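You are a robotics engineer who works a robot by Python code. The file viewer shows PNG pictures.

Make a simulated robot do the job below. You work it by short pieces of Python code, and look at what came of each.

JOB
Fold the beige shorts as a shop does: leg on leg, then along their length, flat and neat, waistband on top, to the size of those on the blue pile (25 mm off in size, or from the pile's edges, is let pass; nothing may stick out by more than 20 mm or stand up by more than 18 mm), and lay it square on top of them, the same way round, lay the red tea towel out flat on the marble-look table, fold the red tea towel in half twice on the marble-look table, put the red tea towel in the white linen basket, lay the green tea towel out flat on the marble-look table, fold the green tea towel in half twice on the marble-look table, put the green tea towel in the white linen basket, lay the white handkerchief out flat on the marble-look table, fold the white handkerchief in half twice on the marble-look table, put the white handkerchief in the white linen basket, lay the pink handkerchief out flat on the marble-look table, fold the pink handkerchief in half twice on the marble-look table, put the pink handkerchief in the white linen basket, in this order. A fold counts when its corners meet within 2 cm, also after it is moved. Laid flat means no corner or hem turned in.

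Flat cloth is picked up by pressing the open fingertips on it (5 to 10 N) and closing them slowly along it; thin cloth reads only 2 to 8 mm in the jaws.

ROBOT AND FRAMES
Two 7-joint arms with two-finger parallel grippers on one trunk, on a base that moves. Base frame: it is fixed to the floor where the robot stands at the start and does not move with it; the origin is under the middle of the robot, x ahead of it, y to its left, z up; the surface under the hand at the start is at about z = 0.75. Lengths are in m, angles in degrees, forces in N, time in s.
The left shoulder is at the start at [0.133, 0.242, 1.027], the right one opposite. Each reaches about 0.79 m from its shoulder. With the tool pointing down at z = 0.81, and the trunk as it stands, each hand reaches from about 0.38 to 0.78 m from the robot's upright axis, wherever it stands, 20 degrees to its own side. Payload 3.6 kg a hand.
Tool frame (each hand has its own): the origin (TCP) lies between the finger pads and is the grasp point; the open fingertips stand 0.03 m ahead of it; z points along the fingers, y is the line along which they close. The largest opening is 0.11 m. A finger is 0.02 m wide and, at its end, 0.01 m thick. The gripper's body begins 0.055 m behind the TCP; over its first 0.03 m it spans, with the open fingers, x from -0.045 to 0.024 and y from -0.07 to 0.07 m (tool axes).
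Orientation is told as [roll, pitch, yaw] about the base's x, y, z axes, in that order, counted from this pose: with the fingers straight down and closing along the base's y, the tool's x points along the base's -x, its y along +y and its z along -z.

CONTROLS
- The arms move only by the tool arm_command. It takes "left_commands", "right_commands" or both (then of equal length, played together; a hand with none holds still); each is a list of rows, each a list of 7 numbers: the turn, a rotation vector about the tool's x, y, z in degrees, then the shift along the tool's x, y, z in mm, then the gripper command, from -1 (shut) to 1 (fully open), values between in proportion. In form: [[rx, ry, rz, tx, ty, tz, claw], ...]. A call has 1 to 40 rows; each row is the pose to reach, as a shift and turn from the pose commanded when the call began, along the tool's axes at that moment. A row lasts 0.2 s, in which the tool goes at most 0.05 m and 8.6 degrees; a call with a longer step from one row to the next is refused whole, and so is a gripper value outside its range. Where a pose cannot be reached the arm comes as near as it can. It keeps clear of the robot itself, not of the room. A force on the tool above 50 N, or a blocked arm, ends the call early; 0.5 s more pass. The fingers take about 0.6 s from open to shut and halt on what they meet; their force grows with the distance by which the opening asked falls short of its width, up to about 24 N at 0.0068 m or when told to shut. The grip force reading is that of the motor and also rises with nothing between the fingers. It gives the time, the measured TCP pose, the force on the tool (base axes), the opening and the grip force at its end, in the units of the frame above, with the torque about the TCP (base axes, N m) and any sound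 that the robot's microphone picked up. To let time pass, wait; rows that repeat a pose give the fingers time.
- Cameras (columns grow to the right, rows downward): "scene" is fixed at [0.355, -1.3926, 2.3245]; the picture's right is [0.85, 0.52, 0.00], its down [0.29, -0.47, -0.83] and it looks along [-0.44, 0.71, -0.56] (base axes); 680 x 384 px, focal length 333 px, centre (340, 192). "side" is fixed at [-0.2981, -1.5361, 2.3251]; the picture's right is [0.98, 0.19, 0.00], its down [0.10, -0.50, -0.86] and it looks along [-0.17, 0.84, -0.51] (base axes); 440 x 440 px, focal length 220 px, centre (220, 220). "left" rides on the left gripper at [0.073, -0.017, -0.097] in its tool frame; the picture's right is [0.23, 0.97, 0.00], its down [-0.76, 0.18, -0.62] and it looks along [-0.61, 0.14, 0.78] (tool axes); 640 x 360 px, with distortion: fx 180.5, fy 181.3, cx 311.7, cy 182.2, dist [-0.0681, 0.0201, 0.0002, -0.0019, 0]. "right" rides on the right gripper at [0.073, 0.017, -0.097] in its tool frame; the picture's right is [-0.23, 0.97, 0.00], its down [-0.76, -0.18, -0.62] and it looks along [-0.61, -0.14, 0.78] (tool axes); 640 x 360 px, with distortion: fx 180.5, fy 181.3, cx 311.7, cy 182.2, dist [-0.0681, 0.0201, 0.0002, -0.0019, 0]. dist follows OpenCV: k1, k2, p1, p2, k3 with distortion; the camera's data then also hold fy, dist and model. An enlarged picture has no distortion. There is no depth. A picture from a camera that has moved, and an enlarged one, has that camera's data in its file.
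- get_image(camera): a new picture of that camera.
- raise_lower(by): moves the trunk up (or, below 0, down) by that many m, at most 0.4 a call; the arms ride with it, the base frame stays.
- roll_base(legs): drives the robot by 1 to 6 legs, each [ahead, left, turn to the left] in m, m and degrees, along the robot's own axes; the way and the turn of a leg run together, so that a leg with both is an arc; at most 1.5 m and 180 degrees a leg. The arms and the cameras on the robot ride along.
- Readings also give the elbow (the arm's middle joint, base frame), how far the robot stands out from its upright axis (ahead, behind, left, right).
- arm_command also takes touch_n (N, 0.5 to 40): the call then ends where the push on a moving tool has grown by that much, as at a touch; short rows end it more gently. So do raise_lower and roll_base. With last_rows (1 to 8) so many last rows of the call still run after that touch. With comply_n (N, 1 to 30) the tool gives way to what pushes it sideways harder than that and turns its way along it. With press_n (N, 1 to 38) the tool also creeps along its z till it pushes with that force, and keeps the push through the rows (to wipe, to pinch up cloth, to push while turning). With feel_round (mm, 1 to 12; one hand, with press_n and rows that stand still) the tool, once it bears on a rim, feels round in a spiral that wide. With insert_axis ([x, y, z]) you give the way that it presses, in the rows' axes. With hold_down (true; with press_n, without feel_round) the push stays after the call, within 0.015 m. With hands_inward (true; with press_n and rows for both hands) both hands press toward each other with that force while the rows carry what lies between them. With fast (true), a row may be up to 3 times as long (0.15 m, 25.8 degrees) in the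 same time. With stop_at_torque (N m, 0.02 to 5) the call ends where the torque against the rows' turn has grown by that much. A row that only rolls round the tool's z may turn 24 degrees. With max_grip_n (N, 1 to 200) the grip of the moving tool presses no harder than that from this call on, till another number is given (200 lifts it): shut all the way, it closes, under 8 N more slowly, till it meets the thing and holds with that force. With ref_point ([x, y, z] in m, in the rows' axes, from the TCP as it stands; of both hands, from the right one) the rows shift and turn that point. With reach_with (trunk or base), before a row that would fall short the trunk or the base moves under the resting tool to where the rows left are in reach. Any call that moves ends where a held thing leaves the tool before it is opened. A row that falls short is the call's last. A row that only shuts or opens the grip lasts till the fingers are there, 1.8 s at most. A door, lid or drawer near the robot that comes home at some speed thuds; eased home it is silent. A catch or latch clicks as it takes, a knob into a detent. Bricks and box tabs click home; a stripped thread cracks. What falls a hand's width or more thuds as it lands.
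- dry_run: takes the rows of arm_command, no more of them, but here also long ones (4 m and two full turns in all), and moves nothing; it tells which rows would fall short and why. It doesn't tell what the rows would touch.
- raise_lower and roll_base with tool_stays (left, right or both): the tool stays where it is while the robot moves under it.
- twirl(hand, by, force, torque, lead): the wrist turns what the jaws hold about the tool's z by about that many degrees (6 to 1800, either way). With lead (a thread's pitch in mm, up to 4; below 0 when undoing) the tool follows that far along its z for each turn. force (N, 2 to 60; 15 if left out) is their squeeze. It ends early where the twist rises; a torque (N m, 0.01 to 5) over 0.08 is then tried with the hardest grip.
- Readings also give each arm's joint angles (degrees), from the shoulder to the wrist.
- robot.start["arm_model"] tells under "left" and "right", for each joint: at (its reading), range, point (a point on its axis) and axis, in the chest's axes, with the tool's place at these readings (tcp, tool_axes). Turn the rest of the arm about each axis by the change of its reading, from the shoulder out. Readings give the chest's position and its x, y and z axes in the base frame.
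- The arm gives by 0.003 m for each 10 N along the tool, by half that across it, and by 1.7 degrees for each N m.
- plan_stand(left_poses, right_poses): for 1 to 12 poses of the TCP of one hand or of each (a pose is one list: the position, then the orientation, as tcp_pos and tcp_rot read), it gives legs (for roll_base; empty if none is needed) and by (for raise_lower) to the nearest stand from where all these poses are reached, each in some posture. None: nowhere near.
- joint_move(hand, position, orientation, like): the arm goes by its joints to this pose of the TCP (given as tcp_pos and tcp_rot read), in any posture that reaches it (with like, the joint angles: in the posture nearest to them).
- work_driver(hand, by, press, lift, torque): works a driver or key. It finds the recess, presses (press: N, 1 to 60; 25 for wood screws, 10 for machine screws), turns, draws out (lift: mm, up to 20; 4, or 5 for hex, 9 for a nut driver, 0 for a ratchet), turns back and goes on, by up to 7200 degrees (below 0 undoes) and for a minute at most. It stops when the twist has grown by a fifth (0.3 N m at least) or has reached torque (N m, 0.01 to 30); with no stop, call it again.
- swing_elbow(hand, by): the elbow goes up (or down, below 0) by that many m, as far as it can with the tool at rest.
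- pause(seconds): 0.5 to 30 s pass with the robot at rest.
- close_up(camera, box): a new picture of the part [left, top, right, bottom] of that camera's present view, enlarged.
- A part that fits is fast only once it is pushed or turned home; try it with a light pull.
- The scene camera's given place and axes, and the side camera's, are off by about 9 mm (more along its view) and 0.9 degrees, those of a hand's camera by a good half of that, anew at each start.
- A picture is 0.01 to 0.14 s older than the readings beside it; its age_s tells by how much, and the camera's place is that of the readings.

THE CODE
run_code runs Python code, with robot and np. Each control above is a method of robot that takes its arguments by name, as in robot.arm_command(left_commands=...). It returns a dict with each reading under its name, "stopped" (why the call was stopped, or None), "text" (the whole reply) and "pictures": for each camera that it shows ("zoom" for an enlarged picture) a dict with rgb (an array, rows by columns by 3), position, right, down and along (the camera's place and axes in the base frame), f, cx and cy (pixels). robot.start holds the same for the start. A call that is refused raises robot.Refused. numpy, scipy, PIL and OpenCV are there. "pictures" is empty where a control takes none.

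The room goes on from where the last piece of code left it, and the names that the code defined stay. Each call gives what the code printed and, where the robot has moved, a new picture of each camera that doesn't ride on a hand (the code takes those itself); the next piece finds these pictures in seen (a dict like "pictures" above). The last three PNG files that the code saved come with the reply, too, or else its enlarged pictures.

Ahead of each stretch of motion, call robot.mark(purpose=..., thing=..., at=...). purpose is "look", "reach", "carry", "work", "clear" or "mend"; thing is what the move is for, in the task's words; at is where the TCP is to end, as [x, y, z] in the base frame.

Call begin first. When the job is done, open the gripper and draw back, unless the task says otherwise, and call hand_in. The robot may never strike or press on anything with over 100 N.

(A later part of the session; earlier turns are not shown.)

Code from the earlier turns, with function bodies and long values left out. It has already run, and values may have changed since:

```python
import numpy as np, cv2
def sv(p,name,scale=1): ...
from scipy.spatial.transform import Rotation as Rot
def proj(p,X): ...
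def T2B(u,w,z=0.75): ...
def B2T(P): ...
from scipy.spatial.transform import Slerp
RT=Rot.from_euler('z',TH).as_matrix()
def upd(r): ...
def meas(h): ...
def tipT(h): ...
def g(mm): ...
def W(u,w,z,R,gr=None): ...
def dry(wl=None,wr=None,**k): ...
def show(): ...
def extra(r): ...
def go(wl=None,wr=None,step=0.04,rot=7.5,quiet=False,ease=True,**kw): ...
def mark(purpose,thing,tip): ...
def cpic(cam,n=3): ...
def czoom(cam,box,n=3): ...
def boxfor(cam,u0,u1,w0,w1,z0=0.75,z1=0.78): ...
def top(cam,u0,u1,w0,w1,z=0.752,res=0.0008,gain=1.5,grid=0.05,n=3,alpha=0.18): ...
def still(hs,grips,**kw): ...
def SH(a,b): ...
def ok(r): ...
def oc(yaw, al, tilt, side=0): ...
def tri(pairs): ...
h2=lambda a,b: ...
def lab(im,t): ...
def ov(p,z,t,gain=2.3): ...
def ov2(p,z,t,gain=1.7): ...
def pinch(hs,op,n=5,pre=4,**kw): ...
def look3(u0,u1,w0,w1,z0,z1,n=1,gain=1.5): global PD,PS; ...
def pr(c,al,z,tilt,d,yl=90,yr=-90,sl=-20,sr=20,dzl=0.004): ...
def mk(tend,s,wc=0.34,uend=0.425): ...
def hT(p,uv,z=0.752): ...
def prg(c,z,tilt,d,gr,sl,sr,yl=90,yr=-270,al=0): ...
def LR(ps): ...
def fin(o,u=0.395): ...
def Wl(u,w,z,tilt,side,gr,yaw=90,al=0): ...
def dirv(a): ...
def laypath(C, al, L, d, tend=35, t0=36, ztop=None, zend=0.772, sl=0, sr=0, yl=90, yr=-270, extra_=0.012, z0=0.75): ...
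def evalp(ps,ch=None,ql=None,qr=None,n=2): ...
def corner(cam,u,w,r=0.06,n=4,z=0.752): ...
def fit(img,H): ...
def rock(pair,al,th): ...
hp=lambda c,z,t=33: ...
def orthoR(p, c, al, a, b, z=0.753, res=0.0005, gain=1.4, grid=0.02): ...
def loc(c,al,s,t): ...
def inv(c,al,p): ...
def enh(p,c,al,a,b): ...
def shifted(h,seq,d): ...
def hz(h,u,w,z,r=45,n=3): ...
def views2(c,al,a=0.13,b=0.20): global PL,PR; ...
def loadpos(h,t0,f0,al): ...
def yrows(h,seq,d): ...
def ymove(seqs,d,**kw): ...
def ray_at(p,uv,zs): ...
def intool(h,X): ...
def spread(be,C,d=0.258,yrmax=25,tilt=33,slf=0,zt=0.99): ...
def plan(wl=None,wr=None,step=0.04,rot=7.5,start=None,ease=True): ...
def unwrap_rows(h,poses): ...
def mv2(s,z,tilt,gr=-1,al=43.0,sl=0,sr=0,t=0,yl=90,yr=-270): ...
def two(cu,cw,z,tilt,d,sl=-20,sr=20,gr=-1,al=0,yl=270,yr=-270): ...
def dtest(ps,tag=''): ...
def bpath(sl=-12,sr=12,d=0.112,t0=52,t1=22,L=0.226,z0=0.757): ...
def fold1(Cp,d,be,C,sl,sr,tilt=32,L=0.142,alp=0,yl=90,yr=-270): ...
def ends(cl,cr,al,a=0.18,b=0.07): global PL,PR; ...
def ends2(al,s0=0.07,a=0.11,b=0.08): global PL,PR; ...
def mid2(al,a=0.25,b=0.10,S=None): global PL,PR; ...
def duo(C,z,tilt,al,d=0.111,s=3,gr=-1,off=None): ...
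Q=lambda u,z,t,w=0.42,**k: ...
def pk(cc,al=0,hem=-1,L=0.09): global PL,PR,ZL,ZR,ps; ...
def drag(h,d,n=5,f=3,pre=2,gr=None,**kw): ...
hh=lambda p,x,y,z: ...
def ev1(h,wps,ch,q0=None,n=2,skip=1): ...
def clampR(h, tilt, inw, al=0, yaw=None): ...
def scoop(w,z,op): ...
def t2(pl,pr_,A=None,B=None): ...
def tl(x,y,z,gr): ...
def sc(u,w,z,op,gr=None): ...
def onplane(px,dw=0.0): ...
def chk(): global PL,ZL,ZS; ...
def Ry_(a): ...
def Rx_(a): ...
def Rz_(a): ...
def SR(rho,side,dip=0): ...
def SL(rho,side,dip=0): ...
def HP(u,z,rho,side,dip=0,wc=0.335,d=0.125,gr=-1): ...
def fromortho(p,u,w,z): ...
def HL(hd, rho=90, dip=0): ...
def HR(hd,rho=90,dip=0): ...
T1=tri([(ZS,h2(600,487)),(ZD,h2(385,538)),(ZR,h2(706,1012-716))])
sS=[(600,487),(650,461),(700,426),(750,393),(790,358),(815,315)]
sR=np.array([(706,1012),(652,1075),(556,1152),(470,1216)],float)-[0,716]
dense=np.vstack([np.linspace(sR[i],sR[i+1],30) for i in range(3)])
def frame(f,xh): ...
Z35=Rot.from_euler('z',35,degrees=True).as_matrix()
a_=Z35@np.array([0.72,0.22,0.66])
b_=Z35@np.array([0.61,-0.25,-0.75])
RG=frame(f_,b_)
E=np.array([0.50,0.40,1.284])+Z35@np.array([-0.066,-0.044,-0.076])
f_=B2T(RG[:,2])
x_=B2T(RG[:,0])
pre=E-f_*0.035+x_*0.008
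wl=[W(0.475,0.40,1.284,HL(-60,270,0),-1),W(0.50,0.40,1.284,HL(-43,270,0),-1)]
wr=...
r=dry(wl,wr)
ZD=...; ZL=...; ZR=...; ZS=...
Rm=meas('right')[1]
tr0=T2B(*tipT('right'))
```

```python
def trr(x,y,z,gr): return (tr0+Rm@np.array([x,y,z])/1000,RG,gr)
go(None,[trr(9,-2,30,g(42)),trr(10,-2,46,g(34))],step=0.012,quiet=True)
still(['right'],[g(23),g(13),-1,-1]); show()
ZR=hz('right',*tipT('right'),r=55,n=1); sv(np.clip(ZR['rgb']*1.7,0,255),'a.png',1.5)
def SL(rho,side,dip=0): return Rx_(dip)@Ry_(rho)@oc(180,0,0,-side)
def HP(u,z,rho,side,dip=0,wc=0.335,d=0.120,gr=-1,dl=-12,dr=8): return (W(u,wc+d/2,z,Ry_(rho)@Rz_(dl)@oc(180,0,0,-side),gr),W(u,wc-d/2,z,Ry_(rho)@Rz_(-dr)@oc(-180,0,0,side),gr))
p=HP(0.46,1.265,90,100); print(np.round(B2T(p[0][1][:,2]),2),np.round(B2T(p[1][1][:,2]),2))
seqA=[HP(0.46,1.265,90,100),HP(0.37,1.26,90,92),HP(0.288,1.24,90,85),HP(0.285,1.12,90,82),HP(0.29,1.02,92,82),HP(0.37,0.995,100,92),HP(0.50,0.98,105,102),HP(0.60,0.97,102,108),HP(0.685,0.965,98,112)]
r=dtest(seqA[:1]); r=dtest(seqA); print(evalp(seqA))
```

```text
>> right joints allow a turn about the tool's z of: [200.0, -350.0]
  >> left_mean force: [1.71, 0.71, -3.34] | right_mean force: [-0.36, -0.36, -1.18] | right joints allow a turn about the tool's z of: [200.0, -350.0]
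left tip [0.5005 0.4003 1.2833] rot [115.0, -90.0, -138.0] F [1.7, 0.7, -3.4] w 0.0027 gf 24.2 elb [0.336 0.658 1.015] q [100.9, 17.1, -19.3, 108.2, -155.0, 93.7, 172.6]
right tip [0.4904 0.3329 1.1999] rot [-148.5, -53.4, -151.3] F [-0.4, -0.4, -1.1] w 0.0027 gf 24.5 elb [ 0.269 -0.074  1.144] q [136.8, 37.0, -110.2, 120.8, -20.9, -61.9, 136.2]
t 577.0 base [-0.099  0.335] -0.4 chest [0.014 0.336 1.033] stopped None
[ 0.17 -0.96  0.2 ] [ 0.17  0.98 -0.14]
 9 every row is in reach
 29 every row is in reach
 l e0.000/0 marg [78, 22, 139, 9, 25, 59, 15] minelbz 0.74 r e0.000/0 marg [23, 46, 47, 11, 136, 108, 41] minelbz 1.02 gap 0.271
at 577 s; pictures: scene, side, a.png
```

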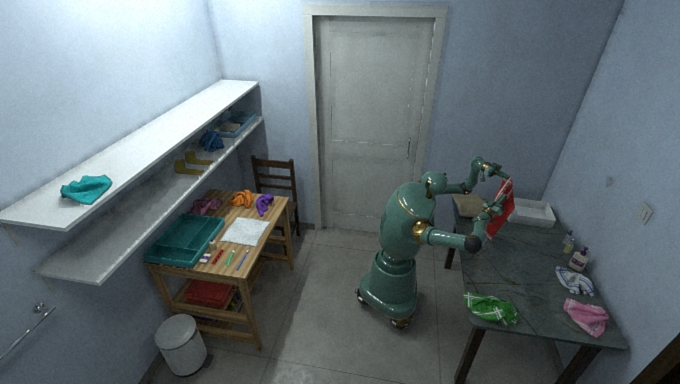

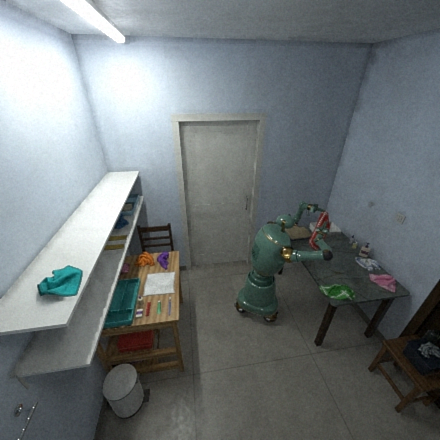

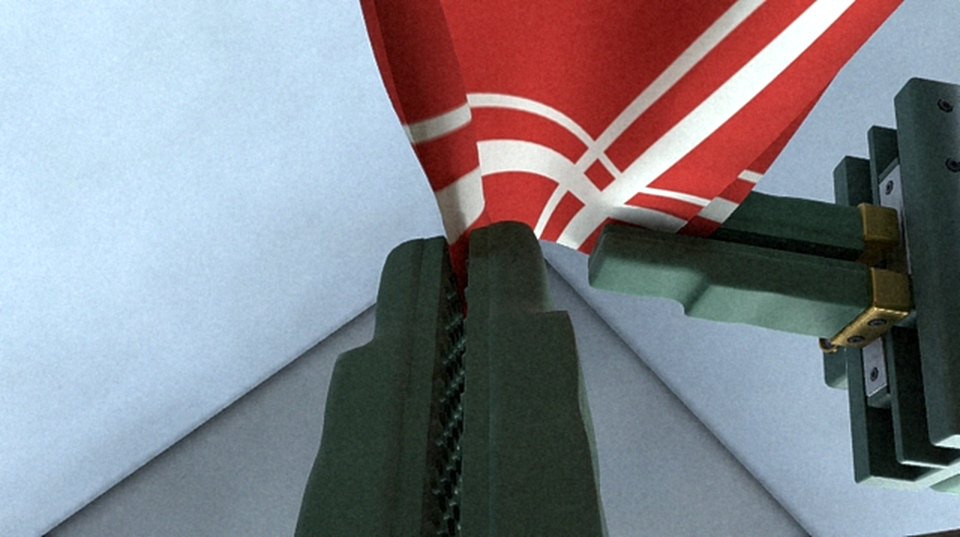

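```python
mark('work','red tea towel',(0.46,0.335,1.265))
A,B=LR([HP(0.46,1.265,90,100,d=0.117)]); go(A,B,step=0.02,rot=6)
robot.pause(seconds=1.0)
look3(0.40,0.52,0.22,0.45,0.78,1.30,n=1)
PL=cpic('left',1); PR=cpic('right',1); sv(np.clip(np.vstack([PL['rgb'],PR['rgb']])*1.5,0,255),'c.png',1.5)
```

```text
>> left joints allow a turn about the tool's z of: [320.0, -50.0] | right joints allow a turn about the tool's z of: [80.0, -310.0]
left tip [0.4601 0.3934 1.2648] rot [-168.8, -78.1, 108.9] F [2.6, -0.7, -3.5] w 0.0027 gf 24.4 elb [0.333 0.617 0.945] q [87.7, 7.9, -1.8, 99.3, -116.2, 87.2, 145.4]
right tip [0.4603 0.2771 1.2641] rot [-12.2, -81.9, 112.5] F [-0.5, 0.4, -1.2] w 0.0027 gf 24.2 elb [ 0.242 -0.107  1.144] q [136.2, 44.8, -80.0, 87.4, -40.9, 55.5, 126.5]
t 579.7 base [-0.099  0.335] -0.4 chest [0.014 0.336 1.033] stopped None
at 581 s; pictures: scene, side, a.png, b.png, c.png
```

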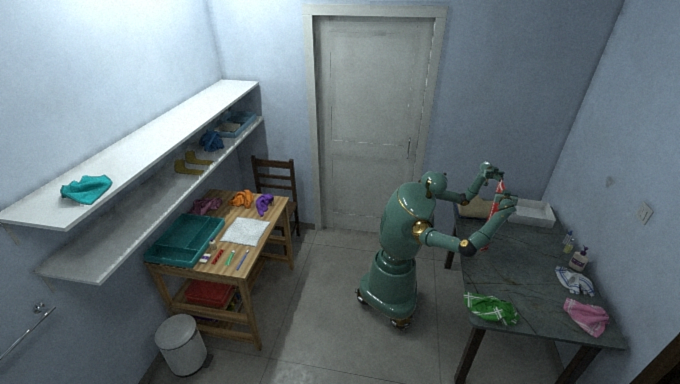

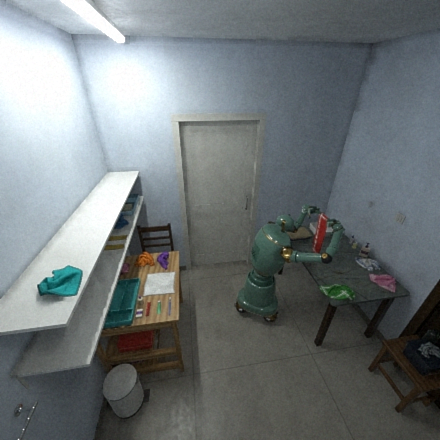

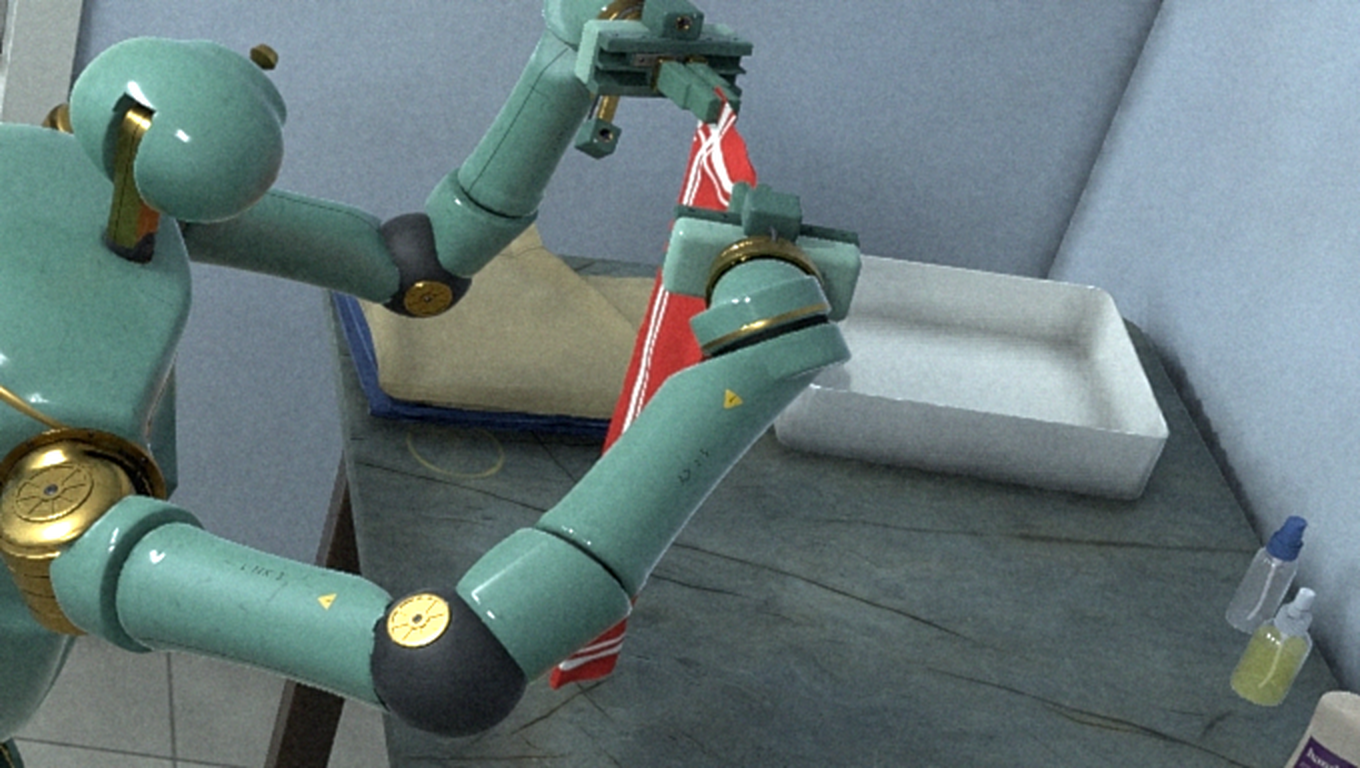

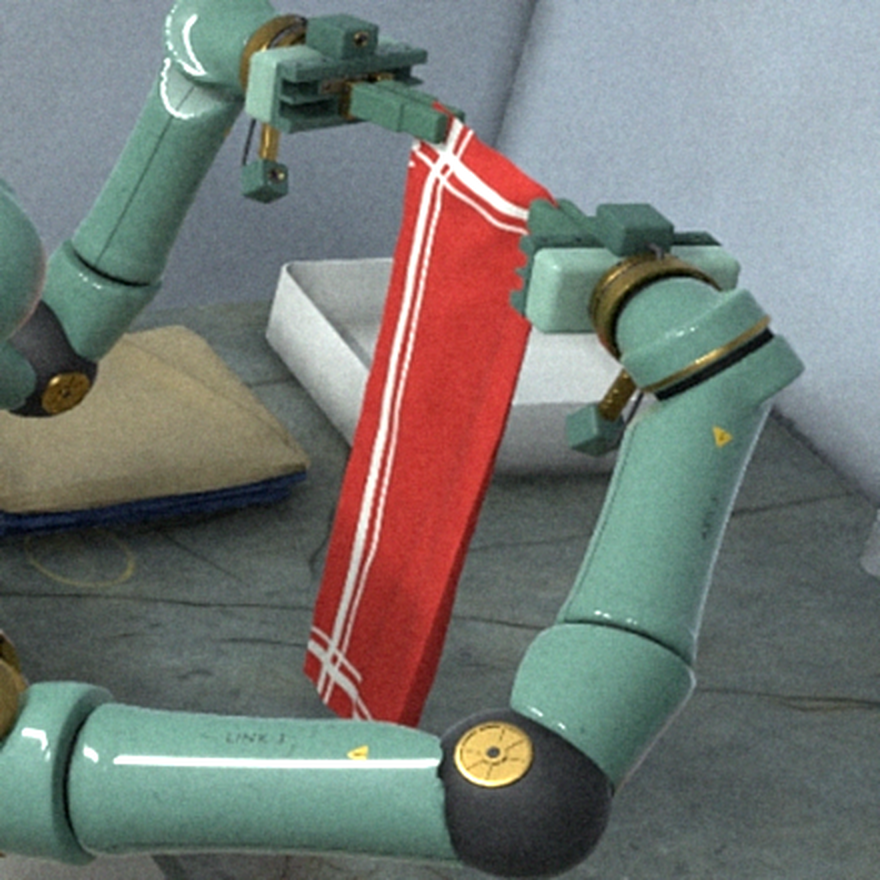

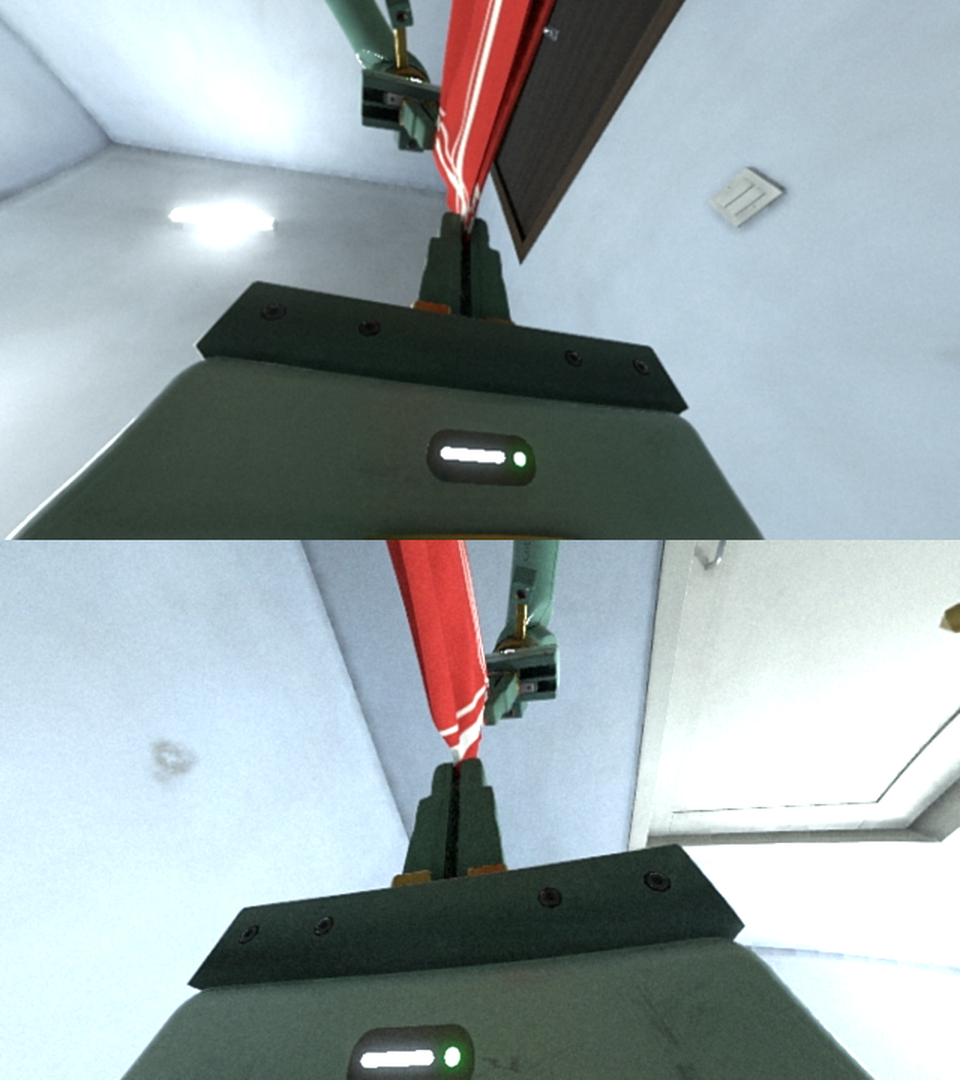

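```python
r=upd(robot.swing_elbow(hand='left',by=0.22)); extra(r); show()
ZD=czoom('side',boxfor('side',0.42,0.50,0.26,0.44,0.79,0.90),3); sv(np.clip(ZD['rgb']*1.8,0,255),'a.png',2)
ZD2=czoom('side',boxfor('side',0.43,0.49,0.30,0.44,1.20,1.29),3); sv(np.clip(ZD2['rgb']*1.8,0,255),'b.png',2)
def HP(u,z,rho,side,wc=0.335,d=0.121,gr=-1,dl=-12,dr=8): return (W(u,wc+d/2,z,Ry_(rho)@Rz_(dl)@oc(180,0,0,-side),gr),W(u,wc-d/2,z,Ry_(rho)@Rz_(-dr)@oc(-180,0,0,side),gr))
seqA=[HP(0.37,1.255,90,92),HP(0.292,1.235,90,85),HP(0.285,1.12,90,82),HP(0.29,1.02,92,82),HP(0.37,0.995,100,92),HP(0.50,0.98,105,102),HP(0.60,0.97,102,108),HP(0.685,0.965,98,112)]
r=dtest(seqA); print(evalp(seqA))
```

```text
>> left hand out of reach, approached as far as the arm can: row 1
left tip [0.4605 0.393  1.265 ] rot [-171.3, -78.2, 111.2] F [3.0, -3.0, -3.2] w 0.0027 gf 24.0 elb [0.242 0.798 1.104] q [127.1, 50.5, -79.5, 99.0, -9.5, 31.9, 109.7]
right tip [0.4599 0.278  1.2642] rot [-12.5, -81.8, 112.8] F [-1.1, 2.7, -1.7] w 0.0027 gf 23.6 elb [ 0.241 -0.106  1.145] q [136.2, 44.7, -80.1, 87.4, -40.9, 55.4, 126.6]
t 583.2 base [-0.099  0.335] -0.4 chest [0.014 0.336 1.034] stopped None
 21 every row is in reach
 l e0.000/0 marg [44, 48, 65, 9, 156, 111, 63] minelbz 0.96 r e0.000/0 marg [34, 46, 59, 11, 125, 107, 41] minelbz 1.01 gap 0.303
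at 584 s; pictures: scene, side, a.png, b.png
```

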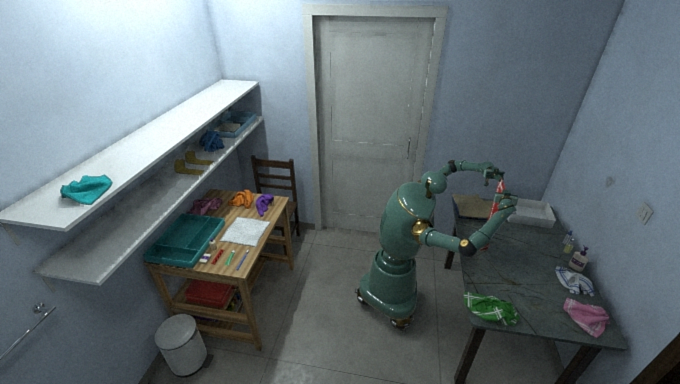

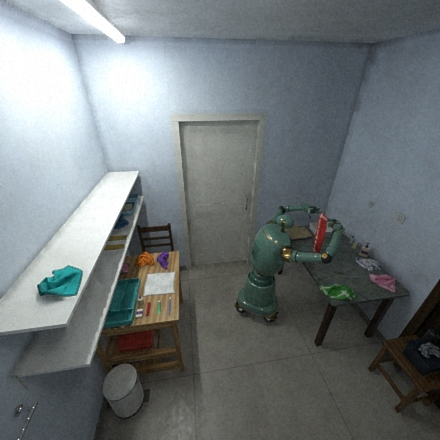

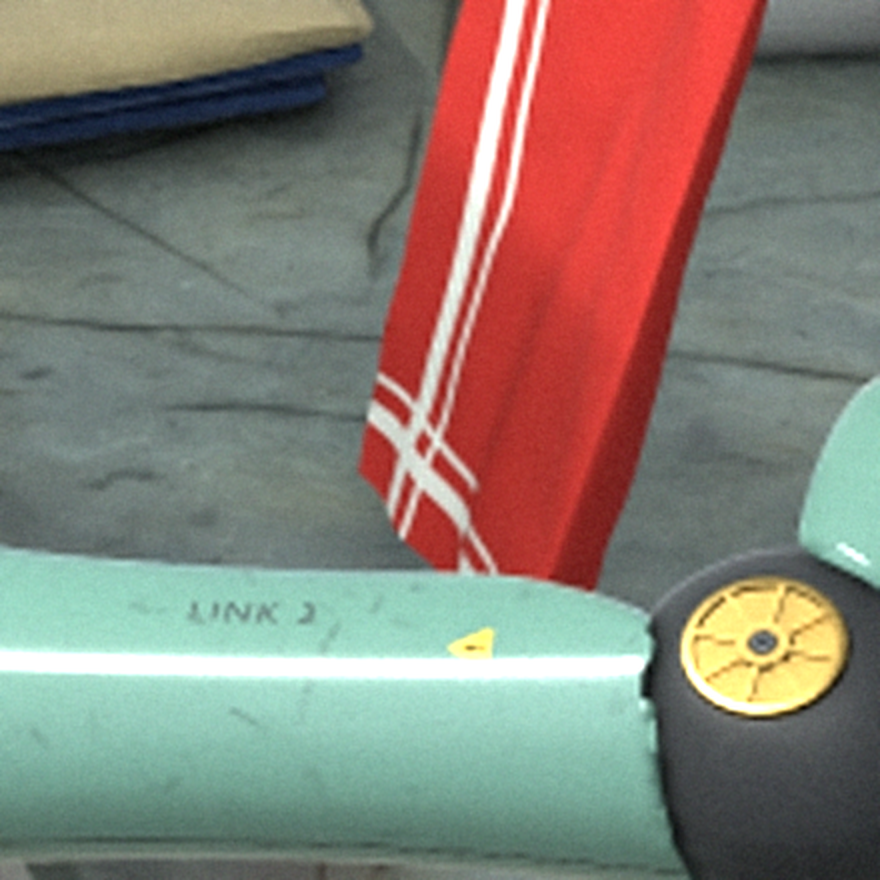

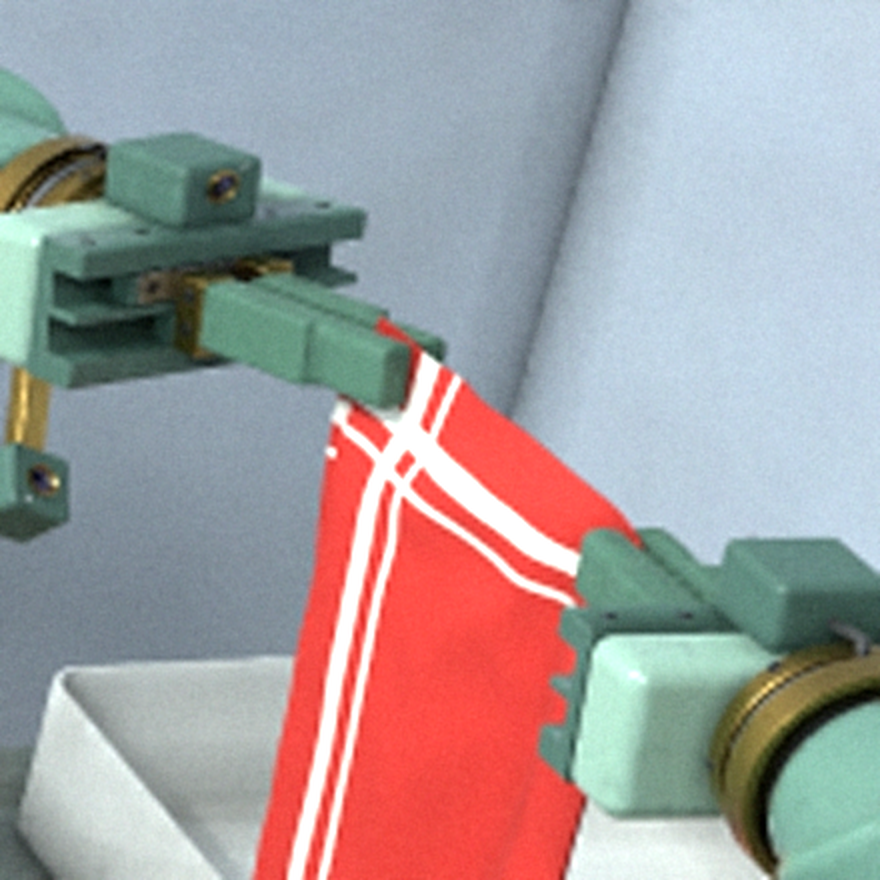

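```python
d0=0.112
seq1=[HP(0.37,1.26,90,92,d=d0),HP(0.29,1.25,90,82,d=d0),HP(0.274,1.22,90,79,d=d0),HP(0.274,1.12,90,77,d=d0),HP(0.28,1.03,92,77,d=d0)]
r=dtest(seq1); print(evalp(seq1))
if ok(r):
    A,B=LR(seq1); go(A,B,step=0.025,rot=5)
    look3(0.22,0.40,0.22,0.45,0.56,1.05,n=1)
```

```text
11 every row is in reach
 l e0.000/0 marg [44, 77, 70, 11, 156, 119, 62] minelbz 0.97 r e0.000/0 marg [33, 71, 69, 13, 125, 108, 42] minelbz 1.02 gap 0.304
  >> left joints allow a turn about the tool's z of: [290.0, -150.0] | right joints allow a turn about the tool's z of: [120.0, -300.0]
left tip [0.2793 0.3883 1.0293] rot [176.6, -77.9, 100.9] F [2.3, -1.1, -3.6] w 0.0027 gf 24.1 elb [0.18  0.848 0.968] q [82.3, 65.1, -70.2, 132.4, -7.5, 43.7, 68.8]
right tip [0.2786 0.2799 1.0302] rot [29.6, -81.9, 93.2] F [-0.6, 0.2, -1.5] w 0.0027 gf 24.3 elb [ 0.182 -0.18   1.017] q [101.5, 65.8, -75.6, 131.8, -29.8, 47.0, 102.7]
t 587.9 base [-0.099  0.335] -0.4 chest [0.014 0.336 1.034] stopped None
at 589 s; pictures: scene, side, a.png, b.png
```

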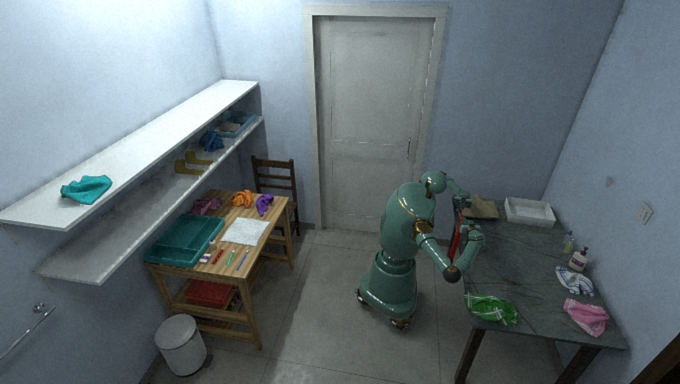

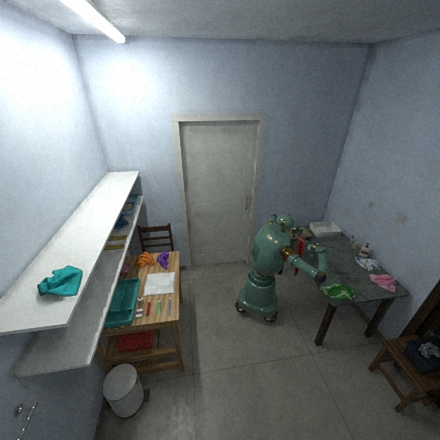

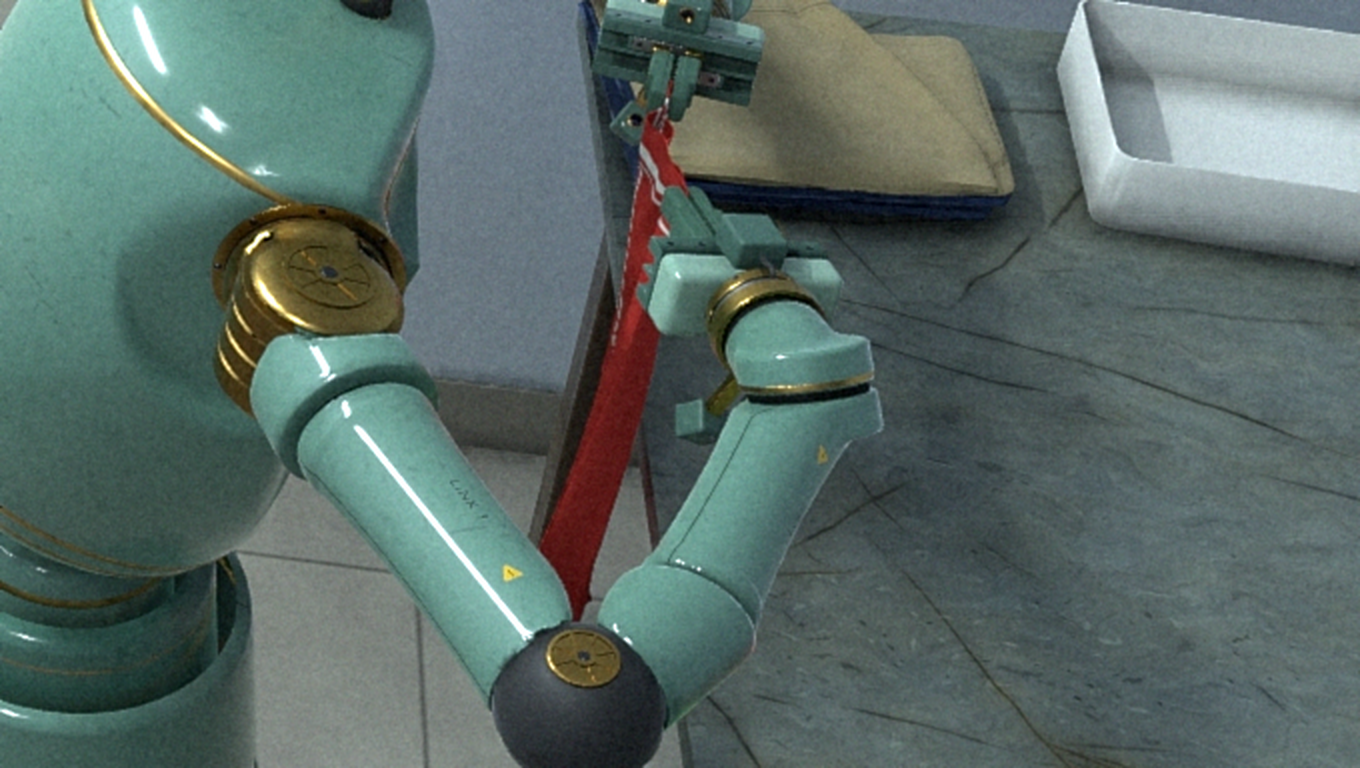

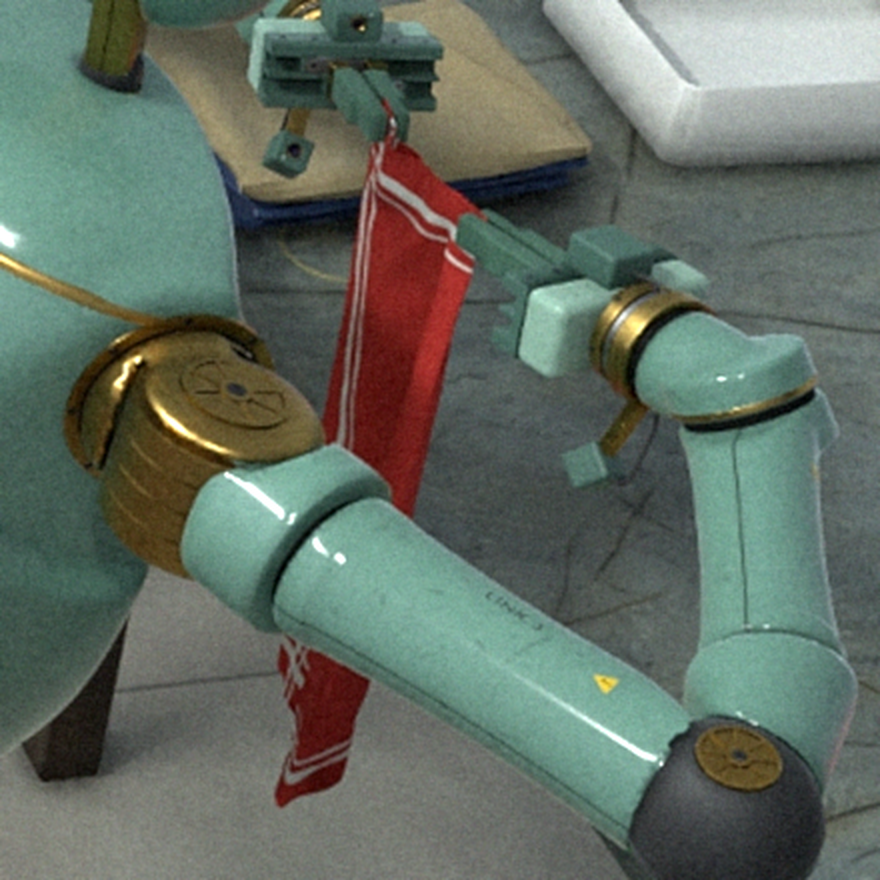

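```python
d0=0.114
seq2=[HP(0.37,0.995,100,90,d=d0),HP(0.50,0.97,112,100,d=d0),HP(0.60,0.955,112,107,d=d0),HP(0.69,0.95,108,112,d=d0)]
r=dtest(seq2); print(evalp(seq2))
if ok(r):
    A,B=LR(seq2); go(A,B,step=0.025,rot=5)
    look3(0.32,0.72,0.22,0.45,0.75,0.98,n=2)
    sv(np.hstack([top('scene',0.32,0.70,0.20,0.47,z=0.752,res=0.0005,grid=0.02,gain=1.7),top('side',0.32,0.70,0.20,0.47,z=0.752,res=0.0005,grid=0.02,gain=1.7)]),'c.png',1.2)
```

```text
12 every row is in reach
 l e0.000/0 marg [73, 47, 63, 16, 155, 114, 83] minelbz 0.95 r e0.000/0 marg [65, 41, 60, 17, 126, 99, 58] minelbz 1.01 gap 0.296
  >> left joints allow a turn about the tool's z of: [270.0, -110.0] | right joints allow a turn about the tool's z of: [80.0, -270.0]
left tip [0.6904 0.3899 0.9488] rot [-100.9, -67.9, 54.6] F [2.9, -1.7, -2.7] w 0.0027 gf 23.8 elb [0.325 0.678 0.971] q [97.0, 24.3, -84.7, 47.7, -8.1, 50.2, 84.3]
right tip [0.6913 0.28   0.9506] rot [44.3, -70.4, 45.2] F [-1.3, 1.8, -1.6] w 0.0027 gf 23.7 elb [0.337 0.026 1.011] q [105.1, 17.5, -85.9, 33.8, -38.4, 65.8, 94.3]
t 593.4 base [-0.099  0.335] -0.4 chest [0.015 0.336 1.034] stopped None
at 594 s; pictures: scene, side, a.png, b.png, c.png
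```

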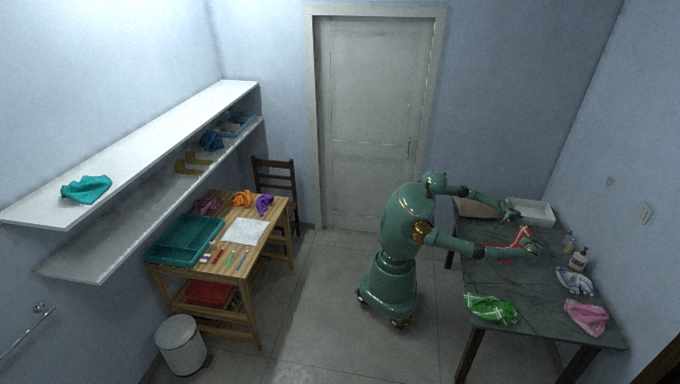

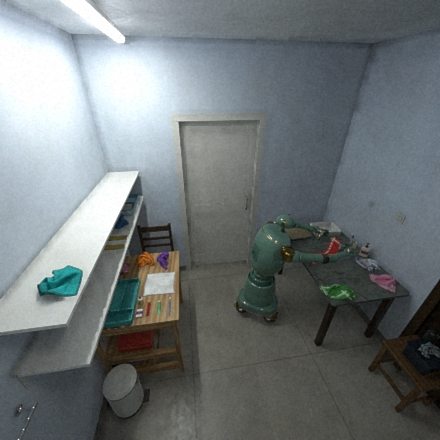

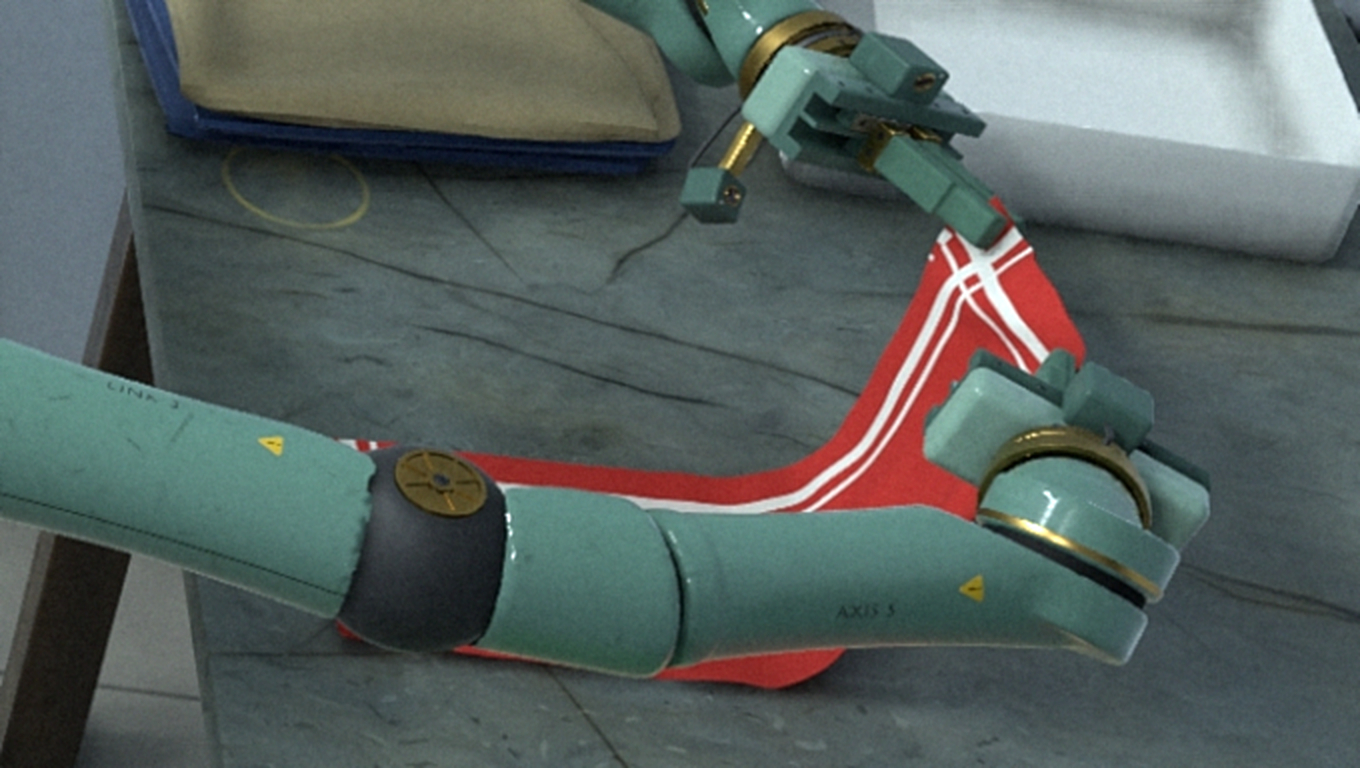

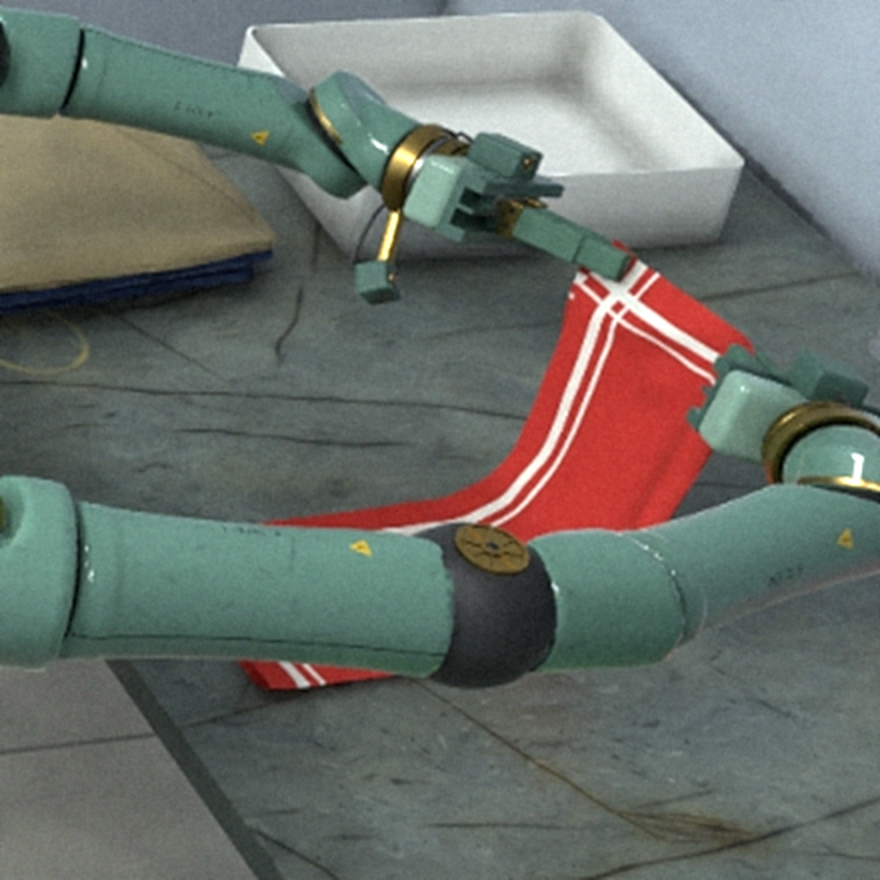

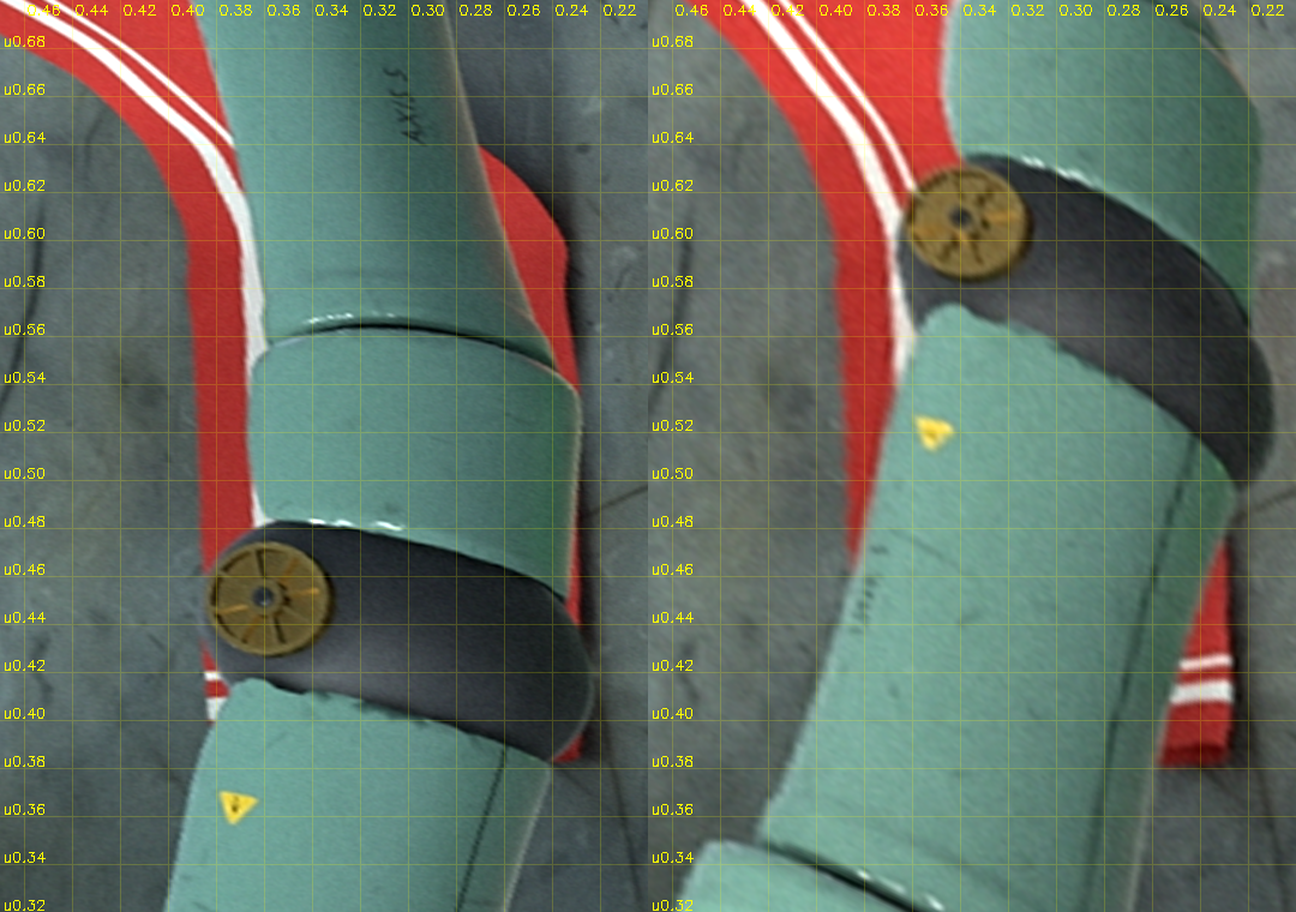

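```python
d0=0.112
seq3=[HP(0.625,0.948,92,105,wc=0.328,d=d0),HP(0.55,0.93,65,90,wc=0.32,d=d0),HP(0.485,0.89,38,72,wc=0.314,d=d0),HP(0.435,0.835,16,58,wc=0.31,d=d0)]
r=dtest(seq3+[HP(0.392,0.77,0,48,wc=0.307,d=d0)]); print(evalp(seq3+[HP(0.392,0.77,0,48,wc=0.307,d=d0)]))
if ok(r):
    A,B=LR(seq3); go(A,B,step=0.025,rot=6)
    PL=cpic('left',3); PR=cpic('right',3); sv(np.clip(np.vstack([PL['rgb'],PR['rgb']])*1.5,0,255),'a.png',1.5)
    sv(np.hstack([top('scene',0.32,0.70,0.20,0.47,z=0.752,res=0.0005,grid=0.02,gain=1.7),top('side',0.32,0.70,0.20,0.47,z=0.752,res=0.0005,grid=0.02,gain=1.7)]),'c.png',1.2)
    ZL=hz('left',0.385,0.38,0.755,r=35); ZR=hz('right',0.385,0.235,0.755,r=35); sv(np.clip(np.vstack([ZL['rgb'],ZR['rgb']])*1.8,0,255),'b.png',2)
```

```text
20 every row is in reach
 l e0.000/0 marg [74, 51, 53, 39, 87, 74, 99] minelbz 0.93 r e0.000/0 marg [68, 50, 56, 25, 70, 96, 81] minelbz 0.96 gap 0.258
  >> left joints allow a turn about the tool's z of: [180.0, -200.0] | right joints allow a turn about the tool's z of: [190.0, -200.0]
left tip [0.4349 0.3659 0.8336] rot [61.2, -15.3, -172.5] F [1.5, -1.3, -1.7] w 0.0027 gf 23.5 elb [0.292 0.745 0.969] q [95.5, 37.9, -86.8, 86.1, -58.9, 73.8, 5.3]
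right tip [0.4345 0.2542 0.835 ] rot [-55.7, -16.0, -168.5] F [-0.3, 1.0, -1.0] w 0.0027 gf 23.5 elb [ 0.238 -0.137  0.975] q [93.5, 52.3, -83.4, 103.9, -67.8, 56.8, 32.9]
t 598.3 base [-0.099  0.335] -0.4 chest [0.015 0.336 1.033] stopped None
at 598 s; pictures: scene, side, a.png, c.png, b.png
```

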